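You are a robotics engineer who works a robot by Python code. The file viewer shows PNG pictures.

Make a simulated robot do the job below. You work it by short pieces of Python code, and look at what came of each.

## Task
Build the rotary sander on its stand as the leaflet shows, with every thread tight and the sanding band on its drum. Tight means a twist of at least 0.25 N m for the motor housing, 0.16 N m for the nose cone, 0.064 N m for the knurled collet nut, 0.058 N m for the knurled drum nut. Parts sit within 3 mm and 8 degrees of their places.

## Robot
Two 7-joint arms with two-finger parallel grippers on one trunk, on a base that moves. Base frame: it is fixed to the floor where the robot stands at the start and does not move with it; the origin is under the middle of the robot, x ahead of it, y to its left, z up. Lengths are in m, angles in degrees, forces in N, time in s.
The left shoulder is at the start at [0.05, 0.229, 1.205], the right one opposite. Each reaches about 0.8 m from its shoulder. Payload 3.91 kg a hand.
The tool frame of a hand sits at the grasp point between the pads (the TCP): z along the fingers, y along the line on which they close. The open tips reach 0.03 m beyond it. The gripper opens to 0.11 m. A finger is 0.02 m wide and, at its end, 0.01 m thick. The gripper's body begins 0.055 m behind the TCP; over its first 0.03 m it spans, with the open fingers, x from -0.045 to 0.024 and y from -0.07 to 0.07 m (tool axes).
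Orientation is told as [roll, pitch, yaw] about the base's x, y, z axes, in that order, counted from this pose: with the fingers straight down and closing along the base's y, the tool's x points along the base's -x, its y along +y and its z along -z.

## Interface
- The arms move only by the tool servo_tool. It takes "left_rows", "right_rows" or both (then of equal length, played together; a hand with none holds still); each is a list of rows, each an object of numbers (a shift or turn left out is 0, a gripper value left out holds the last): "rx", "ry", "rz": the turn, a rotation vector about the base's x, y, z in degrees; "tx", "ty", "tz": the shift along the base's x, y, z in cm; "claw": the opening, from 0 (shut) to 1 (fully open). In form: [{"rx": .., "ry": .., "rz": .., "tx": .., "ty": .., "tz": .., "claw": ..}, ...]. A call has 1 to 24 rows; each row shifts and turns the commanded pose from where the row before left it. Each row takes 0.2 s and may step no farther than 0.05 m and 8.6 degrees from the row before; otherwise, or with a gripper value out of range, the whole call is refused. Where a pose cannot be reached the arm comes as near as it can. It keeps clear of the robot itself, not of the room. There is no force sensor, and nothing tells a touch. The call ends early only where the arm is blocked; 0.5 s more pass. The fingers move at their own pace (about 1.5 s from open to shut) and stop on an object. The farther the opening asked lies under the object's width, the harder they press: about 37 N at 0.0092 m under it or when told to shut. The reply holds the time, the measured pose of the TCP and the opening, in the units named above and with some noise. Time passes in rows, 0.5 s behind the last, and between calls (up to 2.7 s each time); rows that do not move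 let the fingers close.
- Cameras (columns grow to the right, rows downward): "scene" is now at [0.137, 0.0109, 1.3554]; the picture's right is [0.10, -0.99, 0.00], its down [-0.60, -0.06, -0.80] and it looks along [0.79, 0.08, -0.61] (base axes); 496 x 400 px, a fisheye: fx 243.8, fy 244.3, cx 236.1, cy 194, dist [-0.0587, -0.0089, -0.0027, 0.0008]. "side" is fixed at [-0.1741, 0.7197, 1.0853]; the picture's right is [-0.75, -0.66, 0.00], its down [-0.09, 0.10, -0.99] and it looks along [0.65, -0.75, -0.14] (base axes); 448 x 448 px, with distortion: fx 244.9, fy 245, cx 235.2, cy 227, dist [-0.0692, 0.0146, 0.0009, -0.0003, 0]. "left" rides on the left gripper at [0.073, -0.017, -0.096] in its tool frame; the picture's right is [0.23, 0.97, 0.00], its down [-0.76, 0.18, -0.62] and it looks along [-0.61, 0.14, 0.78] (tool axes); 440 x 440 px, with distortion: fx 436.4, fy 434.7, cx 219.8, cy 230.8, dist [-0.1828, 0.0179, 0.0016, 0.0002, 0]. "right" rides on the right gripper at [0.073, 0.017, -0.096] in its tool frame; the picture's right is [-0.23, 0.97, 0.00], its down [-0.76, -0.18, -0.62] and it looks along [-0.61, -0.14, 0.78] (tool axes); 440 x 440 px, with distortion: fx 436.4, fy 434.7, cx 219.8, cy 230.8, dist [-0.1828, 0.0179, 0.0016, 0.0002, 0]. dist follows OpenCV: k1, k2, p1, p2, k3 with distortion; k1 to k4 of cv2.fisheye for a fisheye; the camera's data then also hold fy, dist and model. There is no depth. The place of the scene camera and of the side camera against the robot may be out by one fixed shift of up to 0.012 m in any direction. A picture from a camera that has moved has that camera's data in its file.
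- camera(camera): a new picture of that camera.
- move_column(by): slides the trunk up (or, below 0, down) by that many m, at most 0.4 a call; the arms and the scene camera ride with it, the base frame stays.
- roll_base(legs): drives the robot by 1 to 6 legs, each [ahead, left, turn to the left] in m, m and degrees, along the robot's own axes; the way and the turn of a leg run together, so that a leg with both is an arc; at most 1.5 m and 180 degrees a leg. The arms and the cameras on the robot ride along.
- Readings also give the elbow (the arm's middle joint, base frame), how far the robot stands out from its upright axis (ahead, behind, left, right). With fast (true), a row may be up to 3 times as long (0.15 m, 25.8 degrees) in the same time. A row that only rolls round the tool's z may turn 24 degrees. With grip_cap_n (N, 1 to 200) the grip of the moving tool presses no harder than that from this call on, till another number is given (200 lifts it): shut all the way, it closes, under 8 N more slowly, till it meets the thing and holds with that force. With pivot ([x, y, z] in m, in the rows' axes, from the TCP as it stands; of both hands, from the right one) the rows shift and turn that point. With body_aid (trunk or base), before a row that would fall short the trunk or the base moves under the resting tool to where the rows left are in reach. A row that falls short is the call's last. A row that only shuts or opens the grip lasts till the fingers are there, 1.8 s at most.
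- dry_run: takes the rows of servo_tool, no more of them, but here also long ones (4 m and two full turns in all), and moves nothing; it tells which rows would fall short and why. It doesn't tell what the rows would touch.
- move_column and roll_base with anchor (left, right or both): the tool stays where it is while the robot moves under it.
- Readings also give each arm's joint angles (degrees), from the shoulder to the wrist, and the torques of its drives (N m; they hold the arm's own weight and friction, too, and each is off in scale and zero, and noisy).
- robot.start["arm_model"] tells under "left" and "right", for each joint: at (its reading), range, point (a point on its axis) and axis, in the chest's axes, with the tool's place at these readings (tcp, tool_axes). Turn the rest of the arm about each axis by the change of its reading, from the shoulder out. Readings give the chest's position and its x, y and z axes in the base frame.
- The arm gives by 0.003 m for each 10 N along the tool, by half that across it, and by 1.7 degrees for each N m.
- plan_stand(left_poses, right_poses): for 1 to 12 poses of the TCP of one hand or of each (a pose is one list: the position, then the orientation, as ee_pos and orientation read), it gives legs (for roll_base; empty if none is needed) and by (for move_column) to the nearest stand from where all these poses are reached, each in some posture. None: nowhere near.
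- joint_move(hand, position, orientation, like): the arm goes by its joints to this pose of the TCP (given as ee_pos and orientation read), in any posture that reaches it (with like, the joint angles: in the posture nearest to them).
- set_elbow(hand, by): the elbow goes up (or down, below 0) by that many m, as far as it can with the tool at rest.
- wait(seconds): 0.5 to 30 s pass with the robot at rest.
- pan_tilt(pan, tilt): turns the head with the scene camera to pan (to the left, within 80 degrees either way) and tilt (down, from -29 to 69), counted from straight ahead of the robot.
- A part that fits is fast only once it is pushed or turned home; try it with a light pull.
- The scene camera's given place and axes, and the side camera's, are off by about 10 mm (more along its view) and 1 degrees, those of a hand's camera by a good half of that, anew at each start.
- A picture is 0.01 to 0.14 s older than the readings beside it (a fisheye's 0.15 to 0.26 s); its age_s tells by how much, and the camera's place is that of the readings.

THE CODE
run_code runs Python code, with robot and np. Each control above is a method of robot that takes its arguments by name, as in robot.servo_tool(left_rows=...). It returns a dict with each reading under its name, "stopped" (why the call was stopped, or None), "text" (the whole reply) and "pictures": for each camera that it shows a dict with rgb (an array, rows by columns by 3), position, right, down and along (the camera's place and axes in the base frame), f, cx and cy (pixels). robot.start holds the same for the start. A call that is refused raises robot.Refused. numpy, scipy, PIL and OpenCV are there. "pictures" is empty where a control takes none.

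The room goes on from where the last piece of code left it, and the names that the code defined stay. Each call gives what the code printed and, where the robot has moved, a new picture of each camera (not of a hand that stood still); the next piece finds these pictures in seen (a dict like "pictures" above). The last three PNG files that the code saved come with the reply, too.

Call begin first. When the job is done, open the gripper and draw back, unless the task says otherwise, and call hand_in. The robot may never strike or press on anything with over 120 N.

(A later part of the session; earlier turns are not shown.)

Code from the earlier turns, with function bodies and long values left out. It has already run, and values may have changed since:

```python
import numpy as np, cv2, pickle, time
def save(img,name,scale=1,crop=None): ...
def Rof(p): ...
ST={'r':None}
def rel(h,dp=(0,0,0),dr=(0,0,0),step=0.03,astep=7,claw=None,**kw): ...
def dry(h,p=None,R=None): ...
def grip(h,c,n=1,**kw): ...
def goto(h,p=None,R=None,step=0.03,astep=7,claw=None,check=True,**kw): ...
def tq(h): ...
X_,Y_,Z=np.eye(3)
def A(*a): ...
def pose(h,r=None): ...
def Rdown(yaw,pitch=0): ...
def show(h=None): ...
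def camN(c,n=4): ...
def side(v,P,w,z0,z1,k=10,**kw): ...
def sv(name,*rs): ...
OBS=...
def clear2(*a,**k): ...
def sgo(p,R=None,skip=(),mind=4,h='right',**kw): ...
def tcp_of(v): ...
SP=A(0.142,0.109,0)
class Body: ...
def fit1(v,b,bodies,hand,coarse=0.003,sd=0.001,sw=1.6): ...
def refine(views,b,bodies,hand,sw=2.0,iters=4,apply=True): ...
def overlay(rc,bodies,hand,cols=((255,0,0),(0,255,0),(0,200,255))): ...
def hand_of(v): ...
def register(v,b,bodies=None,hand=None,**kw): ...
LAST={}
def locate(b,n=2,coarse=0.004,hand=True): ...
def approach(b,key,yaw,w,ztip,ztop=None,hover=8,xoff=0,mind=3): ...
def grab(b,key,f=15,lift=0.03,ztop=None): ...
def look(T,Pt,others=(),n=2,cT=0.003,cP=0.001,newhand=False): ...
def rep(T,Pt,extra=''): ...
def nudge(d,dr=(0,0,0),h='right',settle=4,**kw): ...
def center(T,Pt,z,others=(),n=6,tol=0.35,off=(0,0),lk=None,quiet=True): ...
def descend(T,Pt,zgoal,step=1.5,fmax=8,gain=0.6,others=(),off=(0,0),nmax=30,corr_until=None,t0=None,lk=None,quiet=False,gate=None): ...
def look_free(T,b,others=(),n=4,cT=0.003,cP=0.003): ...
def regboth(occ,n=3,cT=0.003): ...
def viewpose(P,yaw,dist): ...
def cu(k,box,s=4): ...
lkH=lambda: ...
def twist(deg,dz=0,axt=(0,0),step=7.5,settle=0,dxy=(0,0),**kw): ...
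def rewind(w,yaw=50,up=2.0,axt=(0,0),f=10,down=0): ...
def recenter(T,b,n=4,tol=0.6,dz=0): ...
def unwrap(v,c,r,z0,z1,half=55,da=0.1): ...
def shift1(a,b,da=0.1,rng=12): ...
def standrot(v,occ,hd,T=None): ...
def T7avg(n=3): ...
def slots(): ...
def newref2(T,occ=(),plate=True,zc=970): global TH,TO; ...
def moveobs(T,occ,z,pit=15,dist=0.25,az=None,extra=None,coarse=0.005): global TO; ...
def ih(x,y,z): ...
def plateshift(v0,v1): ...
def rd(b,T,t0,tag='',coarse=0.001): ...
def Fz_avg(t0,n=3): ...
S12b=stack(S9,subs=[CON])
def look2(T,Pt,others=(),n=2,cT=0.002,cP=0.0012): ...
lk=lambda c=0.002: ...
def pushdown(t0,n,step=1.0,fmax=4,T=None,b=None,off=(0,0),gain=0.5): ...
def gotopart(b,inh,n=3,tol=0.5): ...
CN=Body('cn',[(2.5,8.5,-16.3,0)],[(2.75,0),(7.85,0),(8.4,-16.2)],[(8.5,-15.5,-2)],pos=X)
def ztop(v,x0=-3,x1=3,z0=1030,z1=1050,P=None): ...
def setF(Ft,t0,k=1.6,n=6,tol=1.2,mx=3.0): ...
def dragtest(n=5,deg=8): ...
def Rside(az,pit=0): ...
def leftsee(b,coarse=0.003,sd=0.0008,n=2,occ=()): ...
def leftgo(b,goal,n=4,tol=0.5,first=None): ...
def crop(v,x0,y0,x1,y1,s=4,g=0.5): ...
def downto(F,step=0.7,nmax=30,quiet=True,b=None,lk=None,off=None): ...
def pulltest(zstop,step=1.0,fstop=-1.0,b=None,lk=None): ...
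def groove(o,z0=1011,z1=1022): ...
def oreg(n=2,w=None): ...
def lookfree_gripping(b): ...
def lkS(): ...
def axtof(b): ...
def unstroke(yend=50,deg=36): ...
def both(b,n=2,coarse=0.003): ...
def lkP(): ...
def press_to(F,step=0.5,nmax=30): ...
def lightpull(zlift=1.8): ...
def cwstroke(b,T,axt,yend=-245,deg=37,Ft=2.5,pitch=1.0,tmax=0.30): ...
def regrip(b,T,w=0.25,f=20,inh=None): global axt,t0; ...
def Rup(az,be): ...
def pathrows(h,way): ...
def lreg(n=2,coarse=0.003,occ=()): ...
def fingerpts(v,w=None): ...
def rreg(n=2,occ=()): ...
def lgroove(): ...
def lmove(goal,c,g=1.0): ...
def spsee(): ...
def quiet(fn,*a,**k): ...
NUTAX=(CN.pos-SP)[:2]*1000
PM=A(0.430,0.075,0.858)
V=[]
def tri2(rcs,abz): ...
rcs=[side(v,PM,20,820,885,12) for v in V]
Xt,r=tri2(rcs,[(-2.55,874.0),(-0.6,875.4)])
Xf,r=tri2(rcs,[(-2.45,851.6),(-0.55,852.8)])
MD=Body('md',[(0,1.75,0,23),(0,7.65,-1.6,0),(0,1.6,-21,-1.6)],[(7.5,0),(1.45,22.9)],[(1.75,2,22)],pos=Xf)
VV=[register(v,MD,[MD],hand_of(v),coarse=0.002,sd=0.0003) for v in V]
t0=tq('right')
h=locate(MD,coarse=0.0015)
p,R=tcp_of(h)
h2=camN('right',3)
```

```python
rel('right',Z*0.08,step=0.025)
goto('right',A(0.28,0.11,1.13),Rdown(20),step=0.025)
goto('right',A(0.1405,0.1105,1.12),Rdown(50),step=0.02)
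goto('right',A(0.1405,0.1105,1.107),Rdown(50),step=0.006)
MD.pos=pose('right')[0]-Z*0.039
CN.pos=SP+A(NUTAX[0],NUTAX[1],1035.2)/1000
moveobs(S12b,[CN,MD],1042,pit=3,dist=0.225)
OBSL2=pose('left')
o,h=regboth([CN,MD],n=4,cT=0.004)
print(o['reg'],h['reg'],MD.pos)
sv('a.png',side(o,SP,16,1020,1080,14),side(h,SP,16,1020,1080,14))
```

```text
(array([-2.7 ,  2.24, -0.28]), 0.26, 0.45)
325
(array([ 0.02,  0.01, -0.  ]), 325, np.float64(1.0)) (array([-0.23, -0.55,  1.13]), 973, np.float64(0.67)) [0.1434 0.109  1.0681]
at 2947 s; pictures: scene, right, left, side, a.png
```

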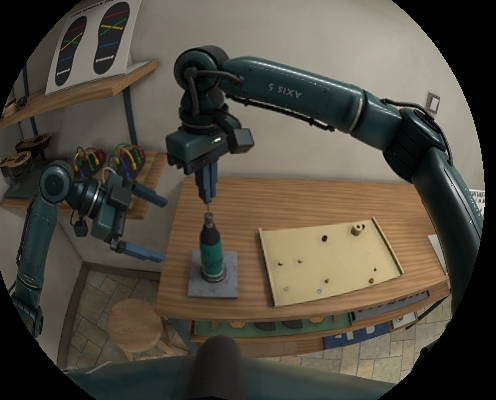

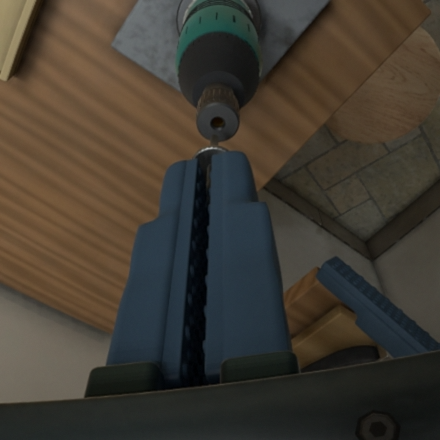

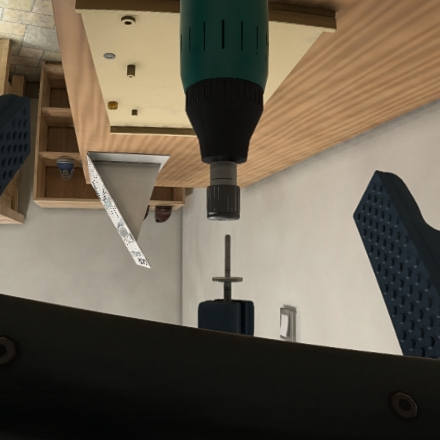

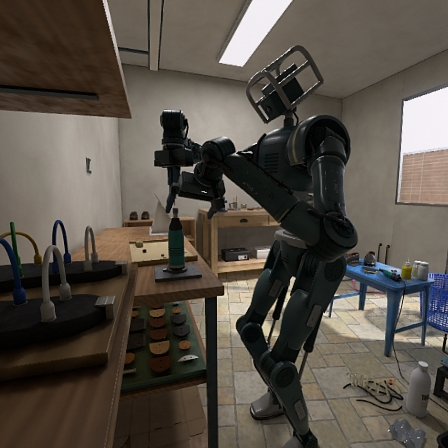

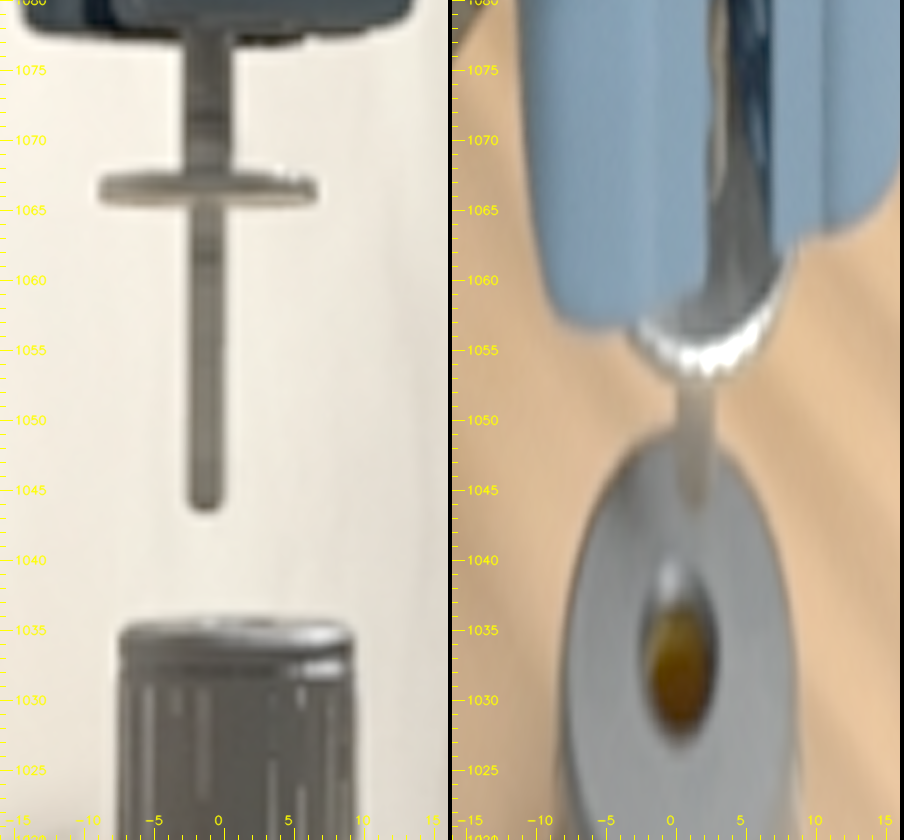

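```python
rs=[side(o,SP,16,1020,1080,14),side(h,SP,16,1020,1080,14)]
Xt,r=tri2(rs,[(-1.35,1043.4),(1.4,1045.2)]);print((Xt-SP)*1000,r)
Xn,r=tri2(rs,[(0.9,1035.3),(0.3,1034.0)]);print((Xn-SP)*1000,r)
MD=Body('md',[(0,1.75,0,22.5),(0,7.7,-1.6,0),(0,1.35,-24,-1.6)],[(7.7,-0.05),(7.7,-1.6),(1.0,-24)],[(1.35,-23,-3),(1.75,1,9)],pos=A(Xt[0],Xt[1],1.0674))
MD.inhand=Rof(h).T@(MD.pos-h['position']);p,R=tcp_of(h);print(R.T@(MD.pos-p)*1000)
look(S12b,MD,others=[CN],n=3,cT=0.002,cP=0.001);rep(S12b,MD)
look2(S12b,MD,others=[CN],n=3);rep(S12b,MD)
sv('a.png',overlay(side(LAST['o'],SP,16,1020,1080,14),[MD,CN],LAST['hd']),overlay(side(LAST['h'],SP,16,1020,1080,14),[MD,CN],LAST['hd']))
```

```text
[   0.6035    1.5719 1043.3509] [0.01, 0.01]
[   0.6697   -0.5391 1035.3437] [0.22, 0.22]
[-1.0337  0.0183 39.4609]
d=(+0.55,+1.54) z=1067.31 res=0.03 q=[0.45, 0.67] reg=0.67,1.0 sl=(-0.0,-0.1,0.2) 
d=(+0.64,+1.53) z=1067.28 res=0.03 q=[0.68] reg=0.67,1.0 sl=(0.1,-0.1,0.3)
at 2947 s; pictures: a.png
```

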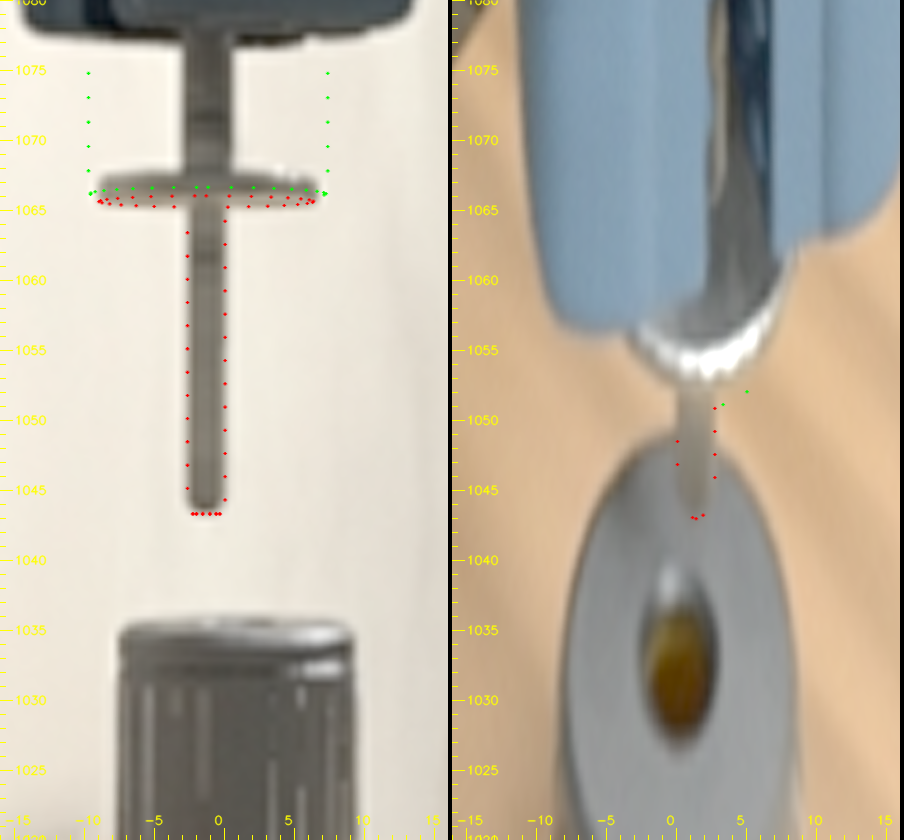

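```python
CN.pos=SP+A(0.62,-0.65,1035.2)/1000
OFFM=(0.62,-0.65)
def lkM(c=0.002): look2(S12b,MD,others=[CN],n=2,cT=c)
center(S12b,MD,1061,off=OFFM,tol=0.45,lk=lkM)
why=descend(S12b,MD,1038,step=1.2,fmax=2.5,off=OFFM,gain=0.35,lk=lkM,gate=(1055,1060.5,0.7),nmax=34);t0=LAST['t0']
sv('a.png',overlay(side(LAST['o'],SP,16,1020,1075,14),[MD,CN],LAST['hd']),overlay(side(LAST['h'],SP,16,1020,1075,14),[MD,CN],LAST['hd']))
```

```text
d=(+0.44,-0.34) z=1061.06 res=0.33 q=[0.67] reg=0.74,0.99 sl=(-0.1,0.3,0.1) centred in 1
d=(+0.61,-1.26) z=1060.00 res=0.31 q=[0.69] reg=0.75,0.98 sl=(0.1,0.1,0.6) F=[-0. -0. -0.] lag=0.1
d=(+0.32,-0.22) z=1058.51 res=0.11 q=[0.75] reg=0.75,0.98 sl=(-0.0,0.1,0.1) F=[ 0.4 -0.2 -0.2] lag=0.0
d=(+0.18,-1.35) z=1057.42 res=0.34 q=[0.67] reg=0.76,0.99 sl=(0.0,0.1,0.5) F=[-0.7  0.1 -0.1] lag=0.1
d=(+0.26,+0.29) z=1056.36 res=0.17 q=[0.76] reg=0.74,0.98 sl=(0.0,0.0,0.4) F=[ 0.1  0.  -0.3] lag=0.0
d=(+0.55,-0.63) z=1057.54 res=0.21 q=[0.73] reg=0.73,0.99 sl=(-0.1,0.3,-0.1) F=[-0.3 -0.5  0. ] lag=1.2
d=(+0.37,-0.63) z=1055.37 res=0.1 q=[0.8] reg=0.76,0.99 sl=(0.0,-0.0,0.3) F=[-0.1 -0.2 -0.5] lag=0.1
d=(+0.32,-0.70) z=1054.35 res=0.26 q=[0.68] reg=0.76,0.99 sl=(-0.0,0.1,0.3) F=[-0.6  0.4  0.1] lag=0.3
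d=(+1.64,-0.66) z=1053.21 res=0.34 q=[0.6] reg=0.77,0.99 sl=(0.0,0.1,0.5) F=[ 0.8 -0.5 -0.5] lag=0.3
d=(+0.63,-0.60) z=1052.19 res=0.23 q=[0.61] reg=0.79,0.99 sl=(0.0,0.1,0.3) F=[-0.7  0.1 -0.3] lag=0.4
d=(+0.61,+0.43) z=1051.11 res=0.16 q=[0.58] reg=0.76,0.97 sl=(-0.0,0.1,0.1) F=[ 0.7 -0.3 -0.3] lag=0.5
d=(+0.57,-1.25) z=1049.62 res=0.21 q=[0.51] reg=0.78,0.99 sl=(-0.0,0.1,0.2) F=[ 0.3 -1.1 -0.3] lag=0.2
d=(+0.54,-1.20) z=1048.58 res=0.14 q=[0.51] reg=0.78,0.99 sl=(0.1,-0.0,0.4) F=[-0.5 -0.4  0. ] lag=0.3
d=(+0.31,-0.40) z=1047.60 res=0.34 q=[0.49] reg=0.8,0.99 sl=(0.0,0.1,0.5) F=[ 0.2  0.4 -0.5] lag=0.5
d=(+0.27,-0.34) z=1046.20 res=0.24 q=[0.42] reg=0.79,0.99 sl=(-0.0,0.2,0.2) F=[-0.3 -0.1 -0.4] lag=0.3
d=(-0.65,-0.26) z=1044.17 res=0.04 q=[0.4] reg=0.84,0.98 sl=(0.0,0.0,0.1) F=[-0.6 -0.  -0.2] lag=0.0
d=(+0.53,-0.20) z=1043.06 res=0.08 q=[0.44] reg=0.8,0.99 sl=(0.1,-0.0,0.3) F=[ 1.2 -0.5 -0.2] lag=0.1
d=(+1.36,-0.14) z=1042.05 res=0.04 q=[0.38] reg=0.82,0.98 sl=(0.0,-0.0,0.2) F=[-0.  -0.3 -0.3] lag=0.3
d=(+0.27,-0.32) z=1041.95 res=0.19 q=[0.32] reg=0.81,0.97 sl=(-0.0,0.2,0.1) F=[0.1 0.1 1.9] lag=1.3
d=(+1.45,-0.91) z=1042.02 res=0.11 q=[0.32] reg=0.85,0.96 sl=(-0.0,0.1,0.1) F=[0.  0.2 5.4] lag=2.5
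contact
at 2969 s; pictures: scene, right, side, a.png
```

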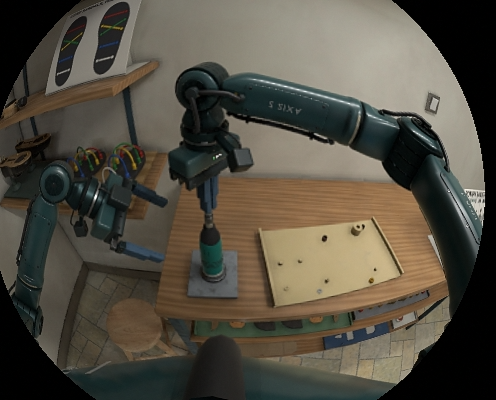

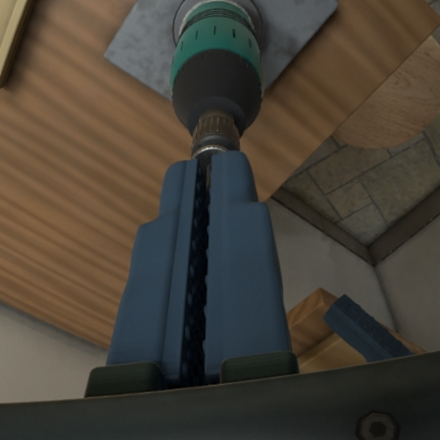

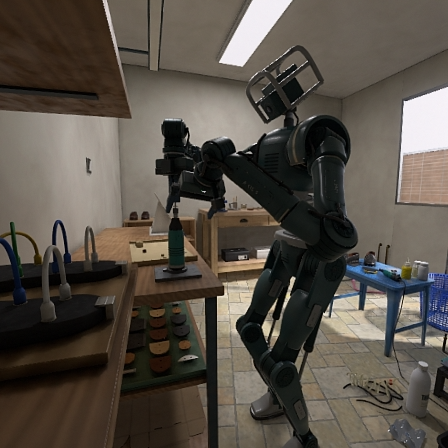

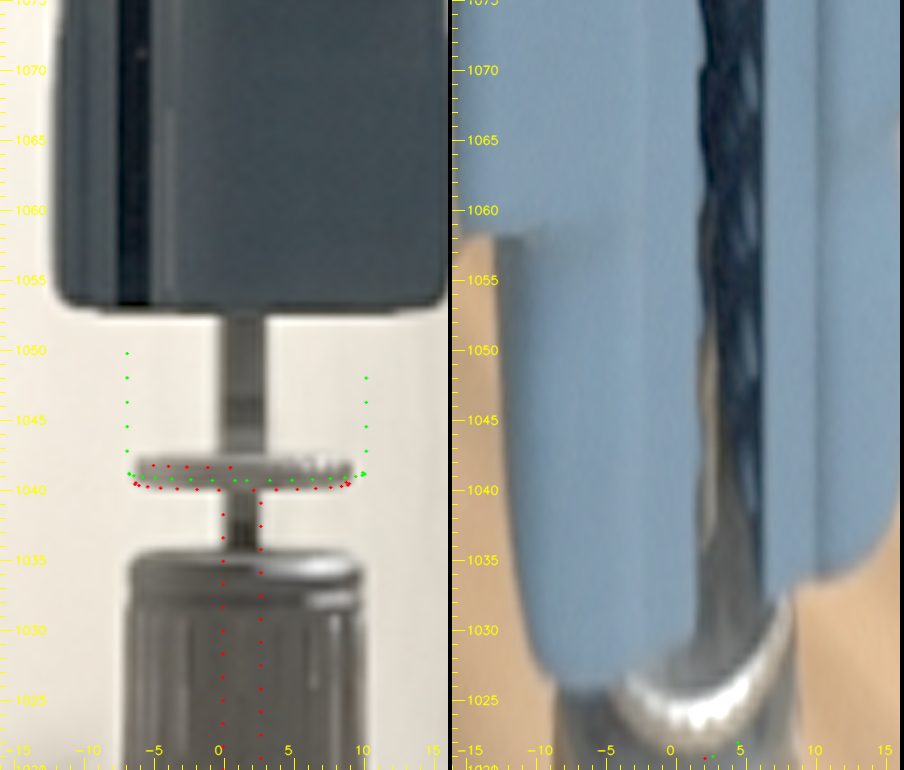

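```python
NUT=Body('nut',CN.segs,CN.circs,CN.sils,pos=SP+A(0.62,-0.65,1035.2)/1000)
def lkM(c=0.002): look2(S12b,MD,others=[NUT],n=1,cT=c)
print('pressed',press_to(9,0.8))
out=[]
for i in range(18):
    nudge(Z*0.0008);f=Fz_avg(t0,2);lkM();g=groove(LAST['o'],1011,1018.6);out.append((round(float(f[2]),1),round(float(MD.pos[2]*1000),1),g))
    if MD.pos[2]>1.0445 or f[2]<-4: break
print(out)
sv('a.png',side(LAST['o'],SP,16,1000,1060,14))
```

```text
pressed 10.1
[(10.1, 1042.1, 1013.95), (8.4, 1042.0, 1014.1), (6.7, 1042.1, 1014.05), (5.2, 1042.0, 1014.15), (3.8, 1042.2, 1014.1), (3.6, 1043.1, 1014.1), (3.3, 1043.8, 1014.05), (3.4, 1044.7, 1014.05)]
at 2990 s; pictures: scene, side, a.png
```

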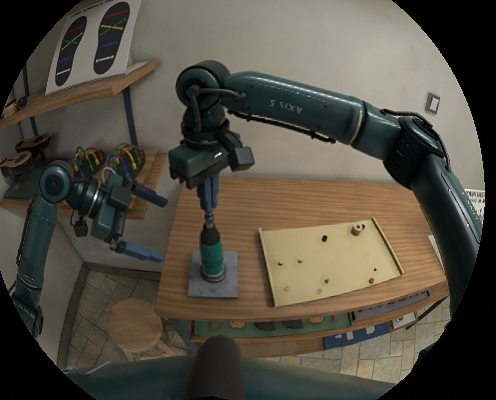

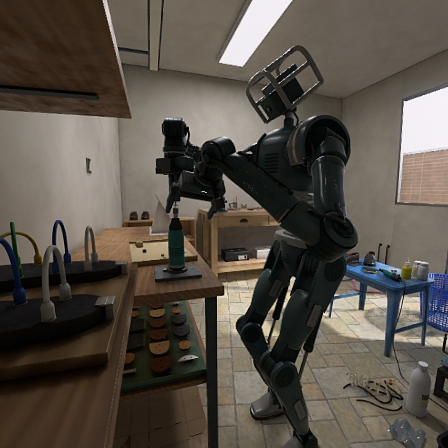

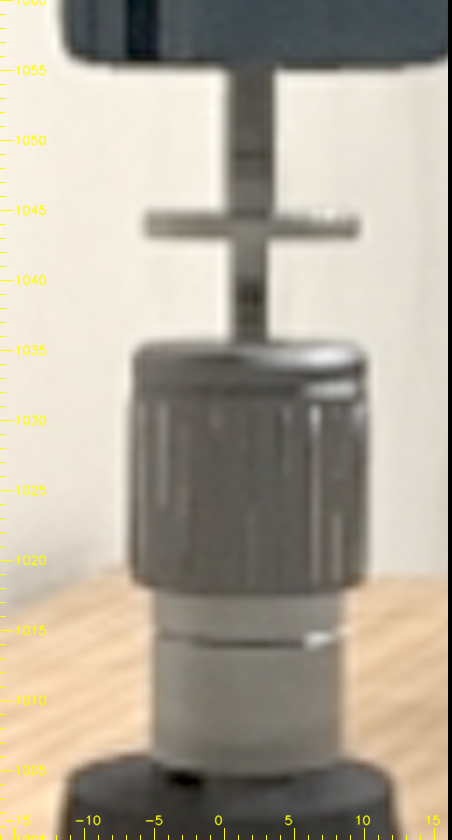

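```python
print(Fz_avg(t0,3));show()
a=cu((2,0),(255,250,300,335),11);b=cu((2,1),(140,235,185,320),11);c_=cu((2,1),(258,235,303,320),11);d=cu((2,2),(146,235,191,320),11)
print(a.shape,b.shape)
save(np.hstack([a,b,c_,d]),'a.png')
```

```text
[-1.3776  0.8109  3.3095]
left [  36.8   74.6 1042.7] [ 14.5 -46.5 -94.1] w 0.1096 q [ 23  37 -12 123  80 -87 -42] el [-0.23 -0.17  0.99]
right [ 144.   108.4 1085.4] [ 0.1 -0.5 50. ] w 0.0029 q [  94    8  -84   84  -87   96 -153] el [0.43 0.02 1.24]
(935, 495, 3) (935, 495, 3)
at 2991 s; pictures: scene, side, a.png
```

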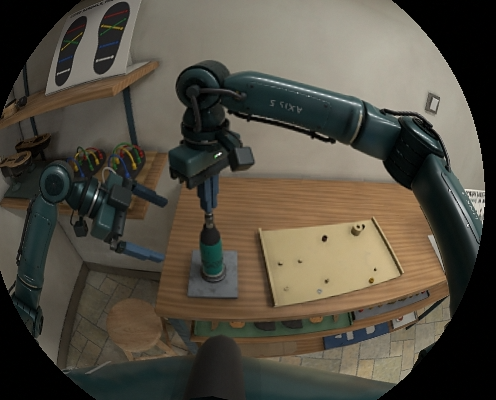

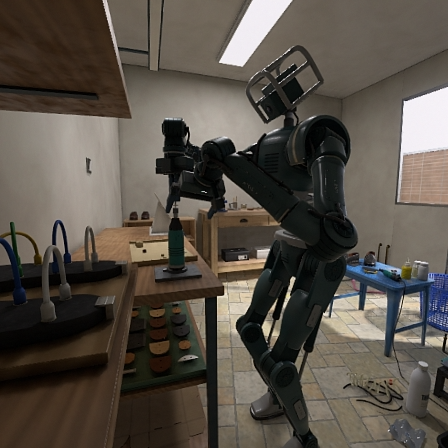

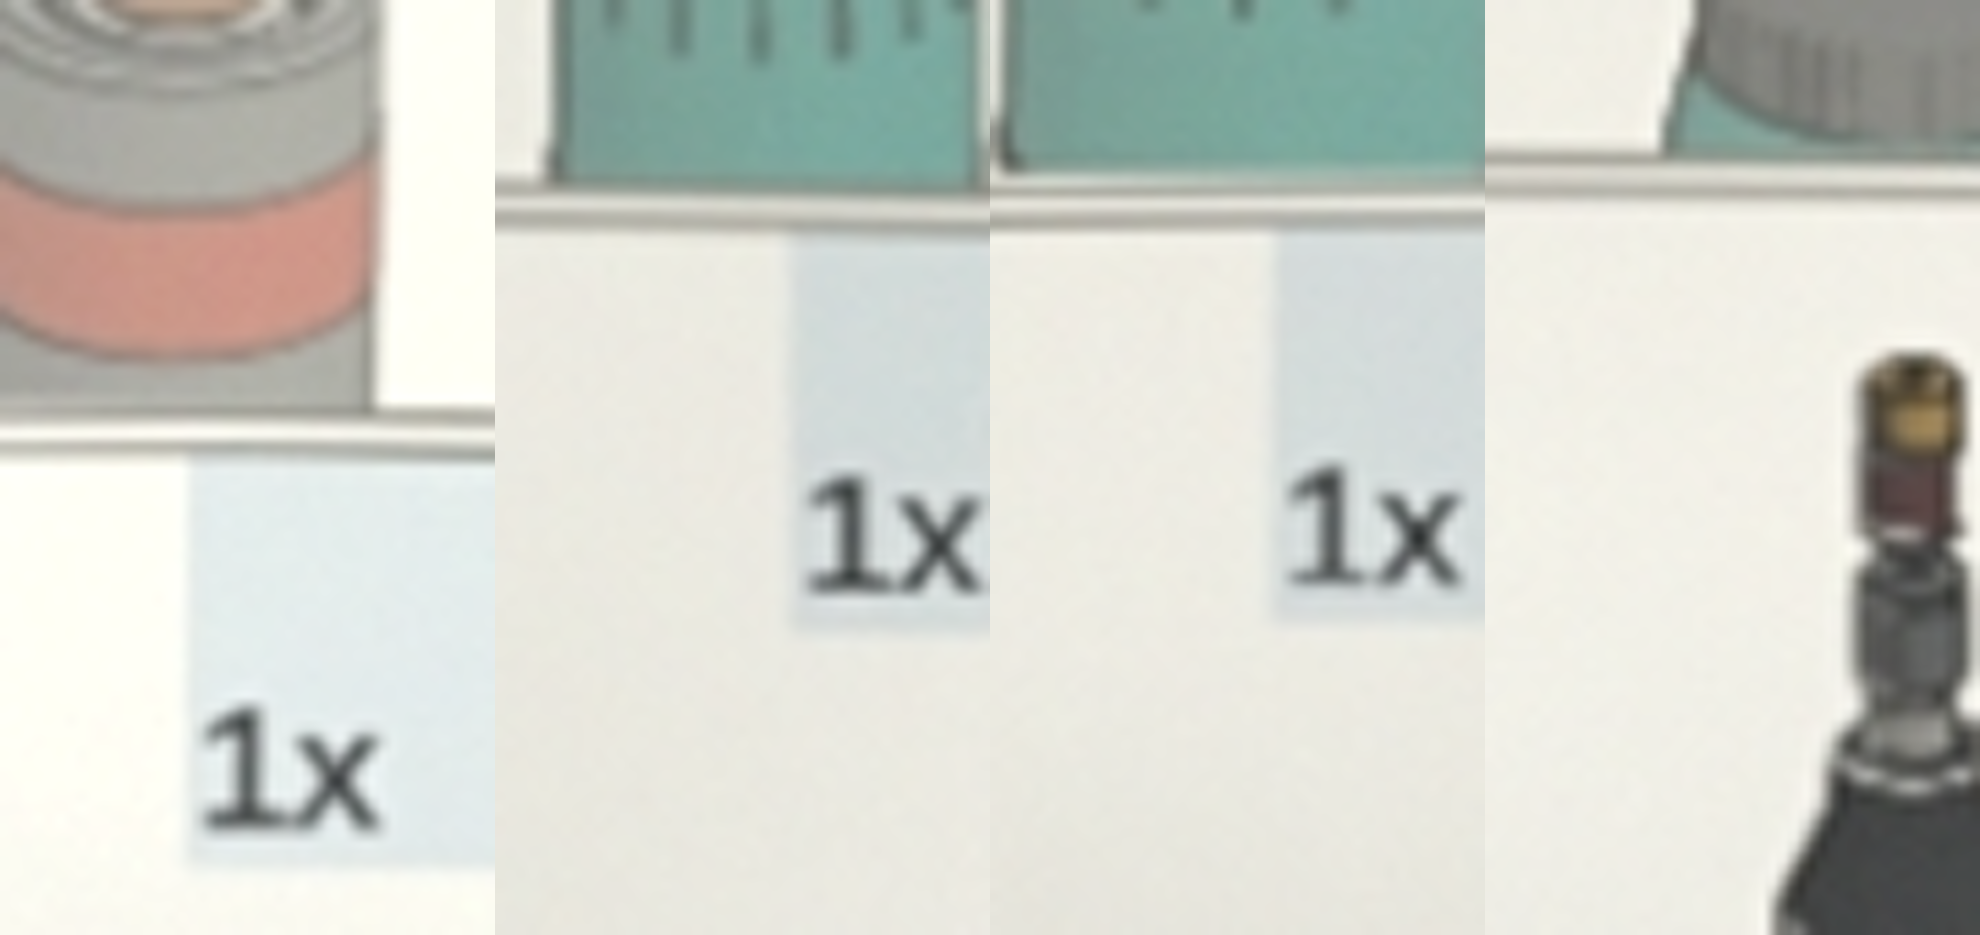

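```python
def cud(k,x0,y0,x1,y1,s): return cu(k,(440-x1,440-y1,440-x0,440-y0),s)
a=cud((2,0),255,250,300,335,11);b=cud((2,1),140,235,185,320,11);c_=cud((2,1),258,235,303,320,11);d=cud((2,2),146,235,191,320,11)
save(np.hstack([a,b,c_,d]),'a.png')
```

```text
at 2991 s; pictures: a.png
```

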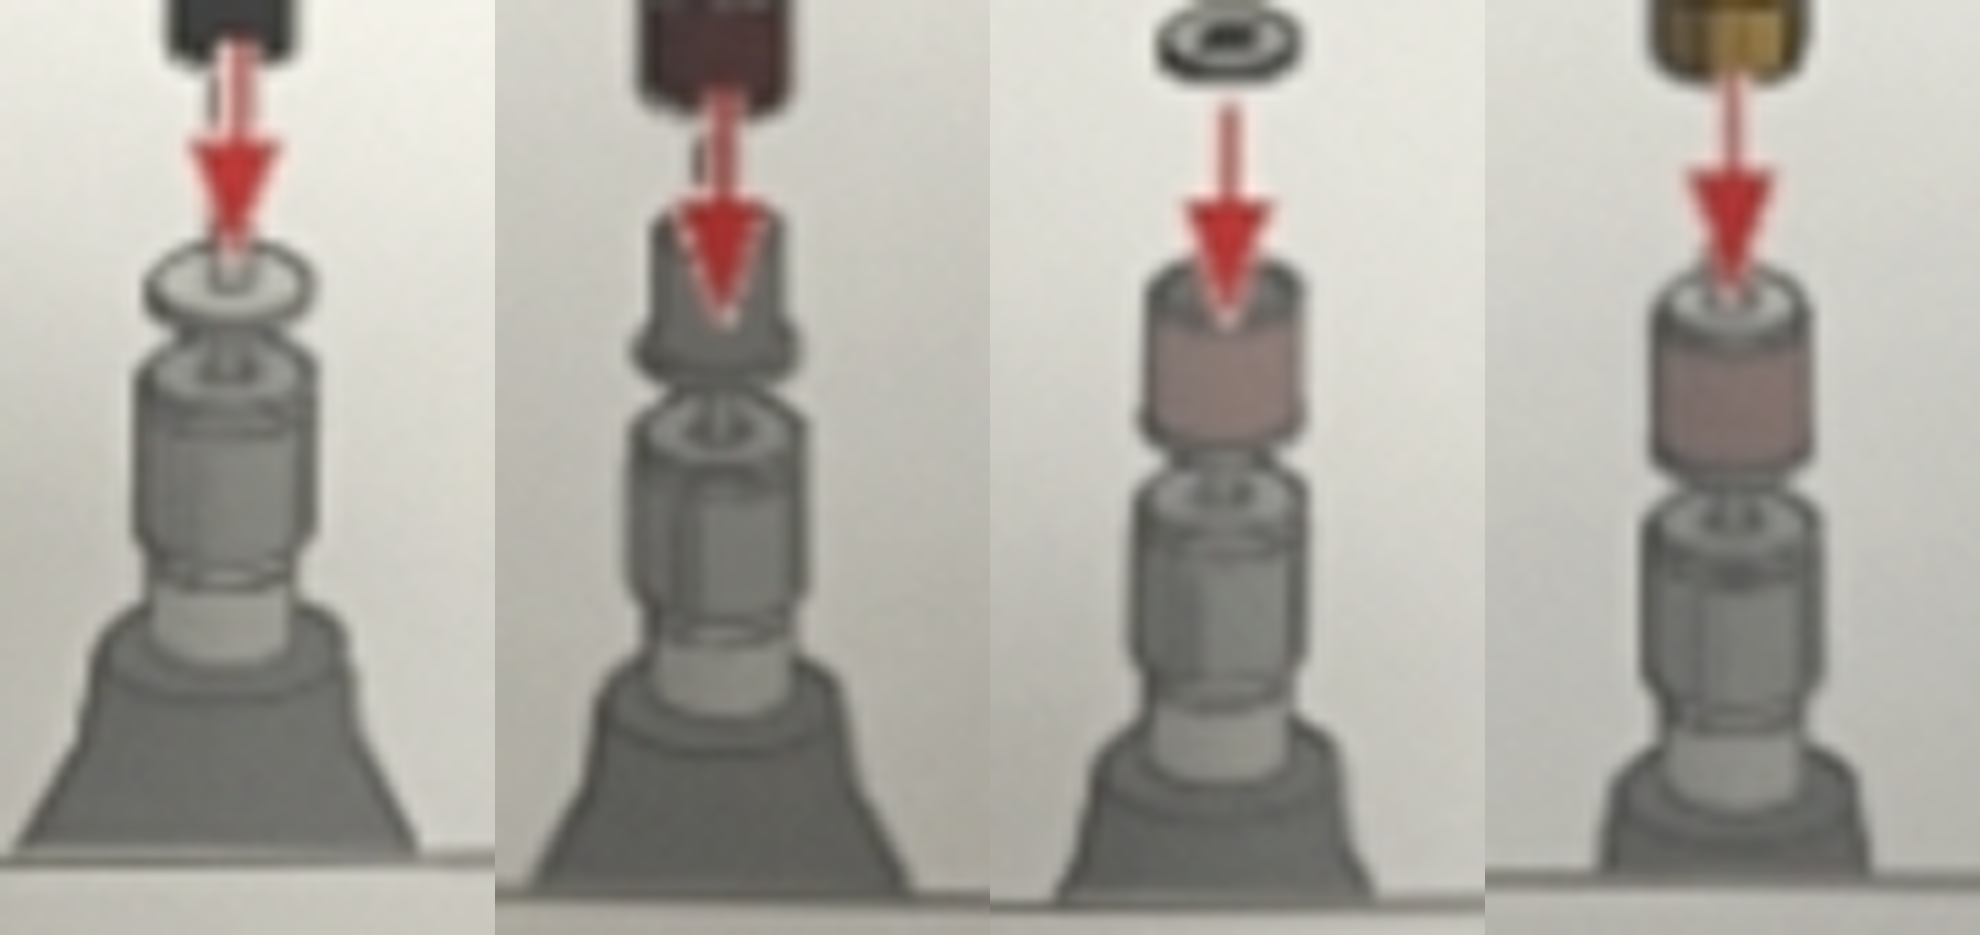

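```python
out=[]
for i in range(10):
    nudge(Z*0.0006);f=Fz_avg(t0,2);lkM();g=groove(LAST['o'],1011,1018.6);out.append((np.round(f,1).tolist(),round(float(MD.pos[2]*1000),1),g,float(pose('right')[0][2]),ST['r']['chest position'][2]))
    if MD.pos[2]>1.048 or f[2]<-4: break
for x in out: print(x)
sv('a.png',side(LAST['o'],SP,16,1000,1060,14))
```

```text
([-0.6, 0.4, 2.7], 1045.1, 1014.05, 1.0857, 1.2133)
([-0.4, 0.9, 2.2], 1045.1, 1014.05, 1.0858, 1.2133)
([-1.2, 0.9, 2.4], 1045.1, 1014.05, 1.0849, 1.2133)
([-0.7, 0.4, -0.2], 1045.1, 1014.05, 1.0849, 1.2133)
([-0.4, 0.2, -0.1], 1045.1, 1014.05, 1.0849, 1.2133)
([0.3, 0.3, -2.2], 1045.2, 1014.35, 1.0852, 1.2133)
([0.1, 0.4, -2.2], 1045.8, 1014.85, 1.0864, 1.2133)
([-0.1, 0.3, -2.4], 1046.0, 1015.35, 1.0867, 1.2133)
([0.0, -0.0, -2.2], 1047.3, 1016.5, 1.0876, 1.2133)
([0.2, 0.1, -1.9], 1048.8, 1017.6, 1.0891, 1.2133)
at 3008 s; pictures: scene, right, side, a.png
```

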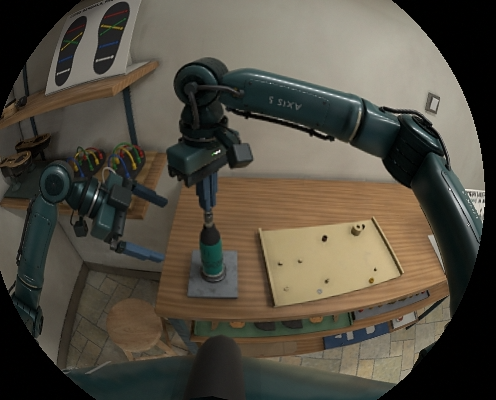

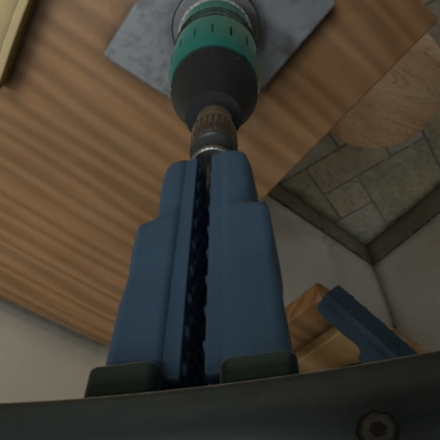

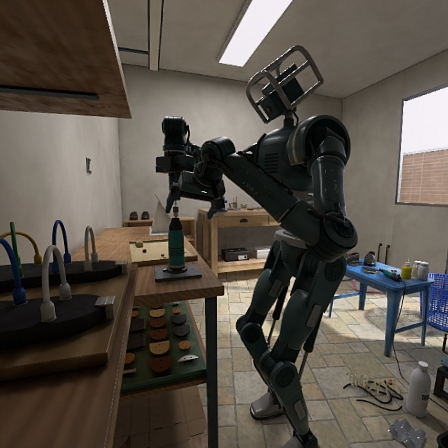

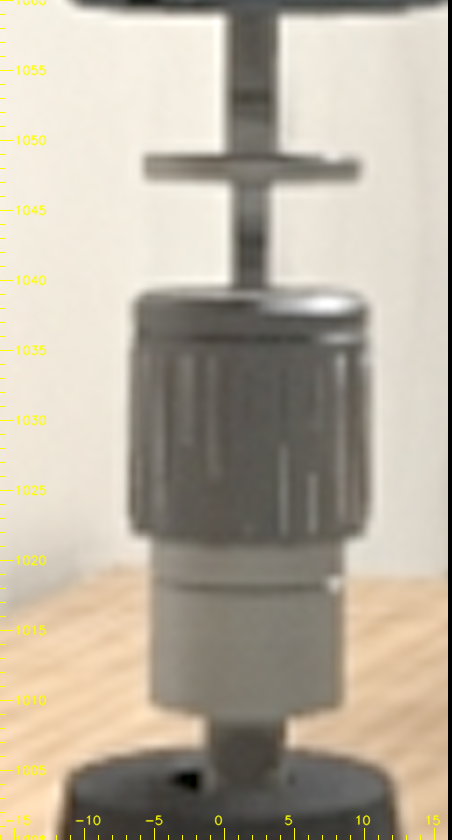

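```python
print(press_to(0.5,0.7))
grip('right',0.25);rel('right',Z*0.02,step=0.005)
MD.pos=SP+A(0.6,-0.7,1045.1)/1000
MDS=Body('mds',[(0,1.75,0,22.5),(0,7.7,-1.6,0),(0,1.35,-10,-1.6)],[(7.6,-0.05),(7.7,-1.6),(1.4,22.5)],[(1.35,-9,-2.5),(1.75,1,21.5)],pos=MD.pos)
look_free(S12b,MDS,others=[NUT]);print((MDS.pos-SP)*1000,groove(LAST['o'],1011,1018))
sv('a.png',overlay(side(LAST['o'],SP,16,1015,1075,14),[MDS,NUT],LAST['hd']),overlay(side(LAST['h'],SP,16,1015,1075,14),[MDS,NUT],LAST['hd']))
rel('right',Z*0.02,step=0.01,claw=0.6)
goto('right',A(0.30,0.15,1.12),Rdown(0),step=0.025)
PD=A(0.6048,0.2502,0.838);V=[]
for yaw in (-10,-80):
    p,R=viewpose(PD,yaw,0.185);print(p,clear2(p,R,0.066,[]),dry('right',p,R)[:200])
```

```text
1.9
d=(-0.14,-0.63) z=1045.12 res=0.07 q=[0.4, 0.64] reg=0.81,0.98 sl=(0.0,0.0,0.0) 
[  -0.1432   -0.6265 1045.1207] 1014.0
[0.5945 0.2201 0.9073] (24.3, 'rotor') every row is in reach
[0.573  0.2496 0.9073] (25.5, 'rotor') every row is in reach
at 3022 s; pictures: scene, right, side, a.png
```

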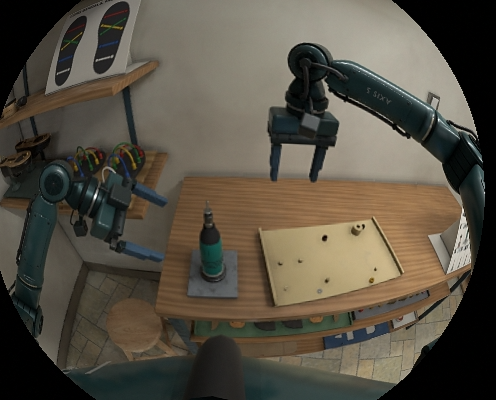

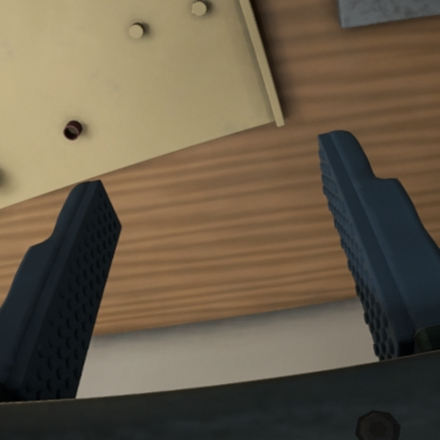

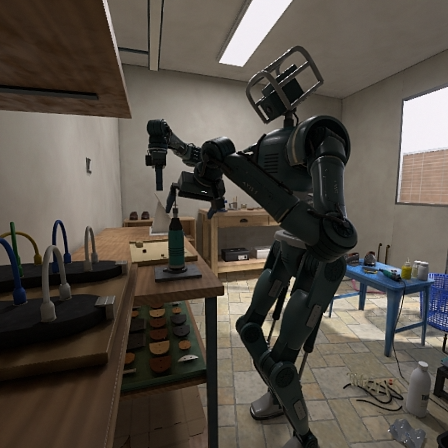

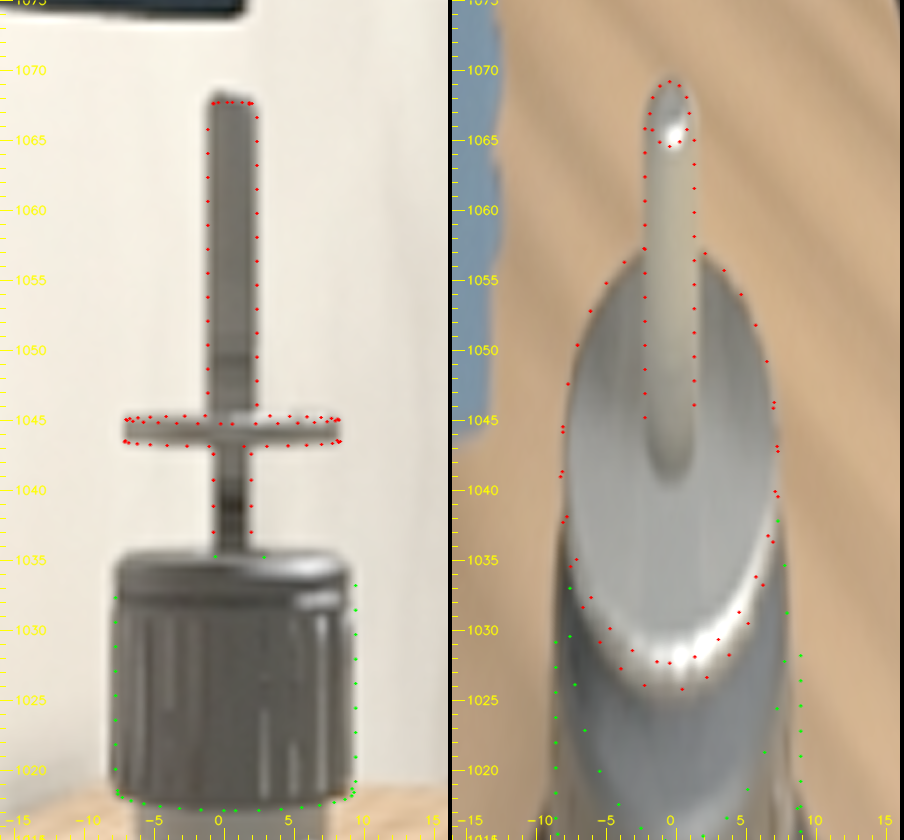

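```python
MDS.circs[2,1]=23.0;MDS.segs[0]=(0,1.75,0,23.0)
V=[]
goto('right',A(0.52,0.21,1.0),Rdown(0),step=0.025)
for yaw in (10,-80):
    p,R=viewpose(PD,yaw,0.185);print(dry('right',p,R)[:100])
    sgo(p+Z*0.03,R,step=0.025);sgo(p,R,step=0.015);V.append(camN('right',4))
rcs=[side(v,PD,20,815,865,14) for v in V];sv('a.png',*rcs)
```

```text
right hand would fall short: row 4, 5 (row 4: joint 7 at its end (1 is at the shoulder); short by 0.
Traceback (most recent call last):
  File "code311", line 6, in <module>
    sgo(p+Z*0.03,R,step=0.025);sgo(p,R,step=0.015);V.append(camN('right',4))
    ~~~^^^^^^^^^^^^^^^^^^^^^^^
  File "code49", line 10, in sgo
    return goto(h,p,R,**kw)
  File "code29", line 6, in goto
    if 'every row' not in t: raise Stop(t)
                             ^^^^^^^^^^^^^
Stop: right hand would fall short: row 4 (row 4: joint 7 at its end (1 is at the shoulder); short by 0.026 m and 3.0 degrees; another posture of the arm reaches the last pose; with body_aid the robot looks for a place from which the rows are in reach)
at 3025 s; pictures: scene, right, side
```

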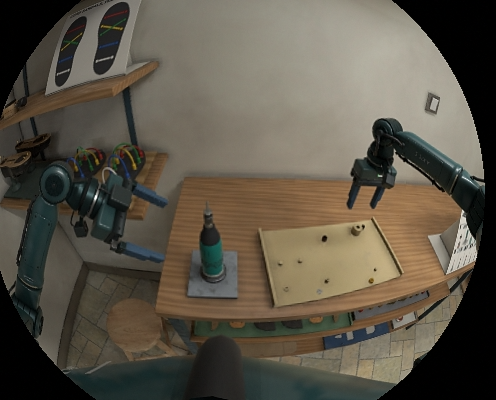

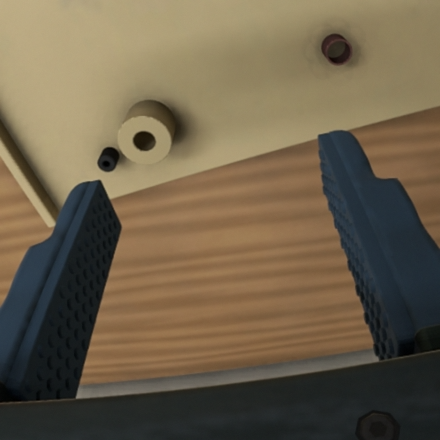

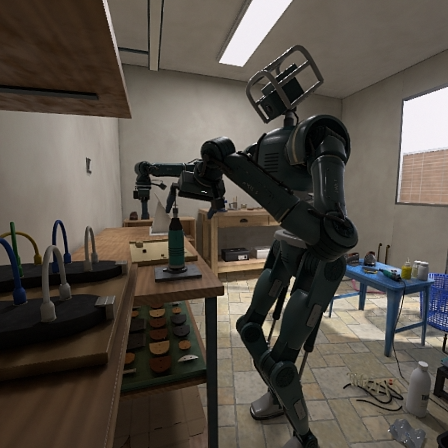

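```python
V=[]
for yaw in (-15,-125):
    p,R=viewpose(PD,yaw,0.185);print(dry('right',p,R)[:100])
    sgo(p+Z*0.03,R,step=0.025);sgo(p,R,step=0.015);V.append(camN('right',4))
rcs=[side(v,PD,20,815,865,14,g=0.45) for v in V];sv('a.png',*rcs)
```

```text
every row is in reach
every row is in reach
at 3032 s; pictures: scene, right, side, a.png
```

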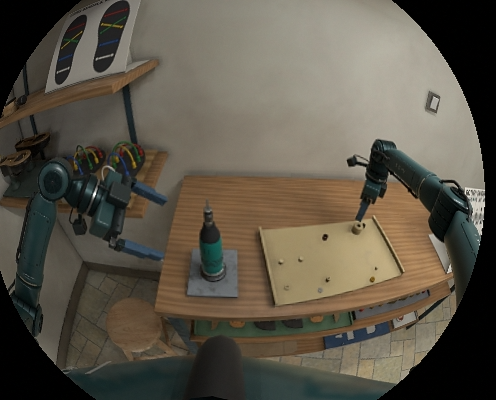

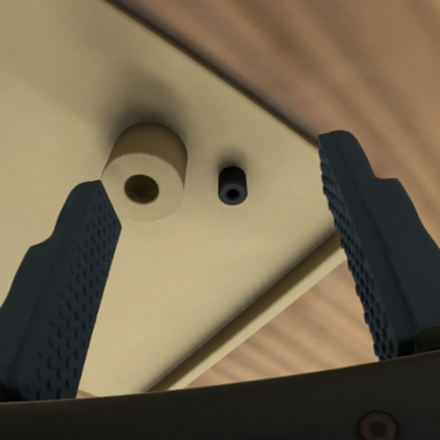

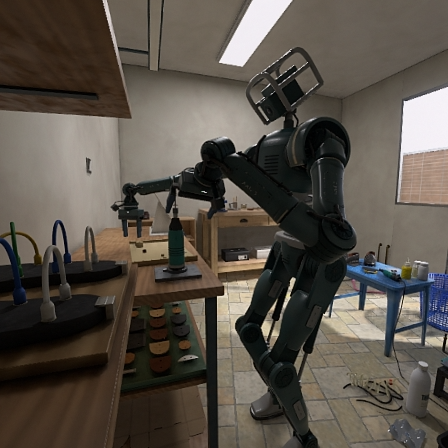

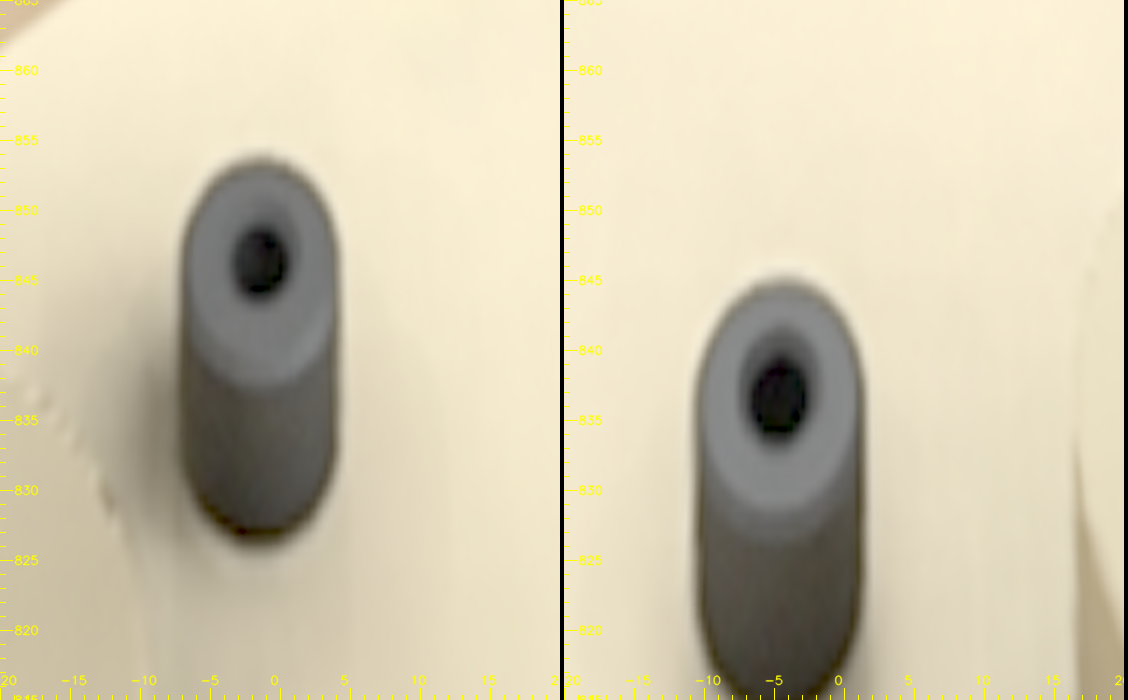

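```python
Xt,r=tri2(rcs,[(-1.4,846.9),(-4.55,837.5)]);print(Xt*1000,r)
DR=Body('dr',[(2,5.8,-12.7,0)],[(5.3,0),(2.1,-0.5),(5.7,-12.6)],[(5.8,-11.5,-1.5)],pos=A(Xt[0],Xt[1],0.8414))
VV=[register(v,DR,[DR],hand_of(v),coarse=0.003,sd=0.0003) for v in V];print([v['reg'] for v in VV])
refine(VV,DR,[DR],None)
sv('a.png',*[overlay(side(v,DR.pos,12,815,855,16,g=0.45),[DR],None) for v in VV])
RH=Body('rh',[(6,16,-24,0)],[(15.7,0),(6,0)],[(15.8,-22,-2)],pos=A(0.5741,0.2401,0.853))
for v in VV:
    t,rms,q,H=fit1(v,RH,[RH],hand_of(v),coarse=0.004,sd=0.0003);print((RH.pos+t)*1000,q)
OBS['drum']=[(DR.pos[0],DR.pos[1],0.006,0.842)]
for yaw in range(-150,0,15): print(yaw,clear2(A(DR.pos[0],DR.pos[1],0.8414-0.008+0.03),Rdown(yaw),0.021,['drum']))
```

```text
[606.1291 254.8706 840.8324] [0.44, 0.44]
[(array([-0.61, -0.41, -0.33]), 0.33, 0.45), (array([ 0.07,  0.51, -0.06]), 0.33, 0.51)]
dr circs [[5.44, 0.37], [2.08, -0.5], [6.05, -12.2]] sils [[5.98, -11.5, -1.5]] q [np.float64(0.61), np.float64(0.91), np.float64(0.82), np.float64(0.87)]
[573.1241 240.0919 852.9291] 0.30043742243854527
[573.4067 238.9534 853.8275] 0.35387741496211106
-150 (0.0, 'rotor')
-135 (0.0, 'rotor')
-120 (0.0, 'rotor')
-105 (0.6, 'rotor')
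-90 (5.0, 'rotor')
-75 (8.3, 'rotor')
-60 (9.2, 'rotor')
-45 (6.1, 'rotor')
-30 (2.1, 'rotor')
-15 (0.0, 'rotor')
at 3032 s; pictures: a.png
```

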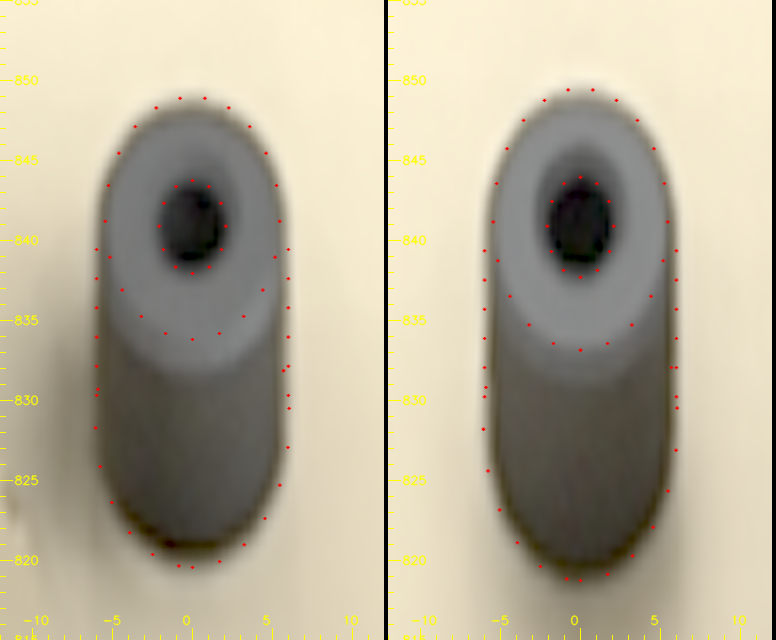

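```python
DR.circs=np.array([(5.3,0.1),(2.05,-0.5),(5.85,-12.5)]);DR.sils=np.array([(5.9,-11.5,-1.5)])
rel('right',Z*0.02)
approach(DR,'drum',-65,21,841.4-6.8)
grab(DR,'drum',f=15)
```

```text
hover [ -0.8   2.7 -37.6] 0.53
low [ 0.4  0.5 -3.4] 0.49
low [ 0.4 -0.6  0.5] 0.49
width 0.0115
in tool [-1.04  0.11 22.54] 0.37
width 0.0115
at 3039 s; pictures: scene, right, side, pk.png
```

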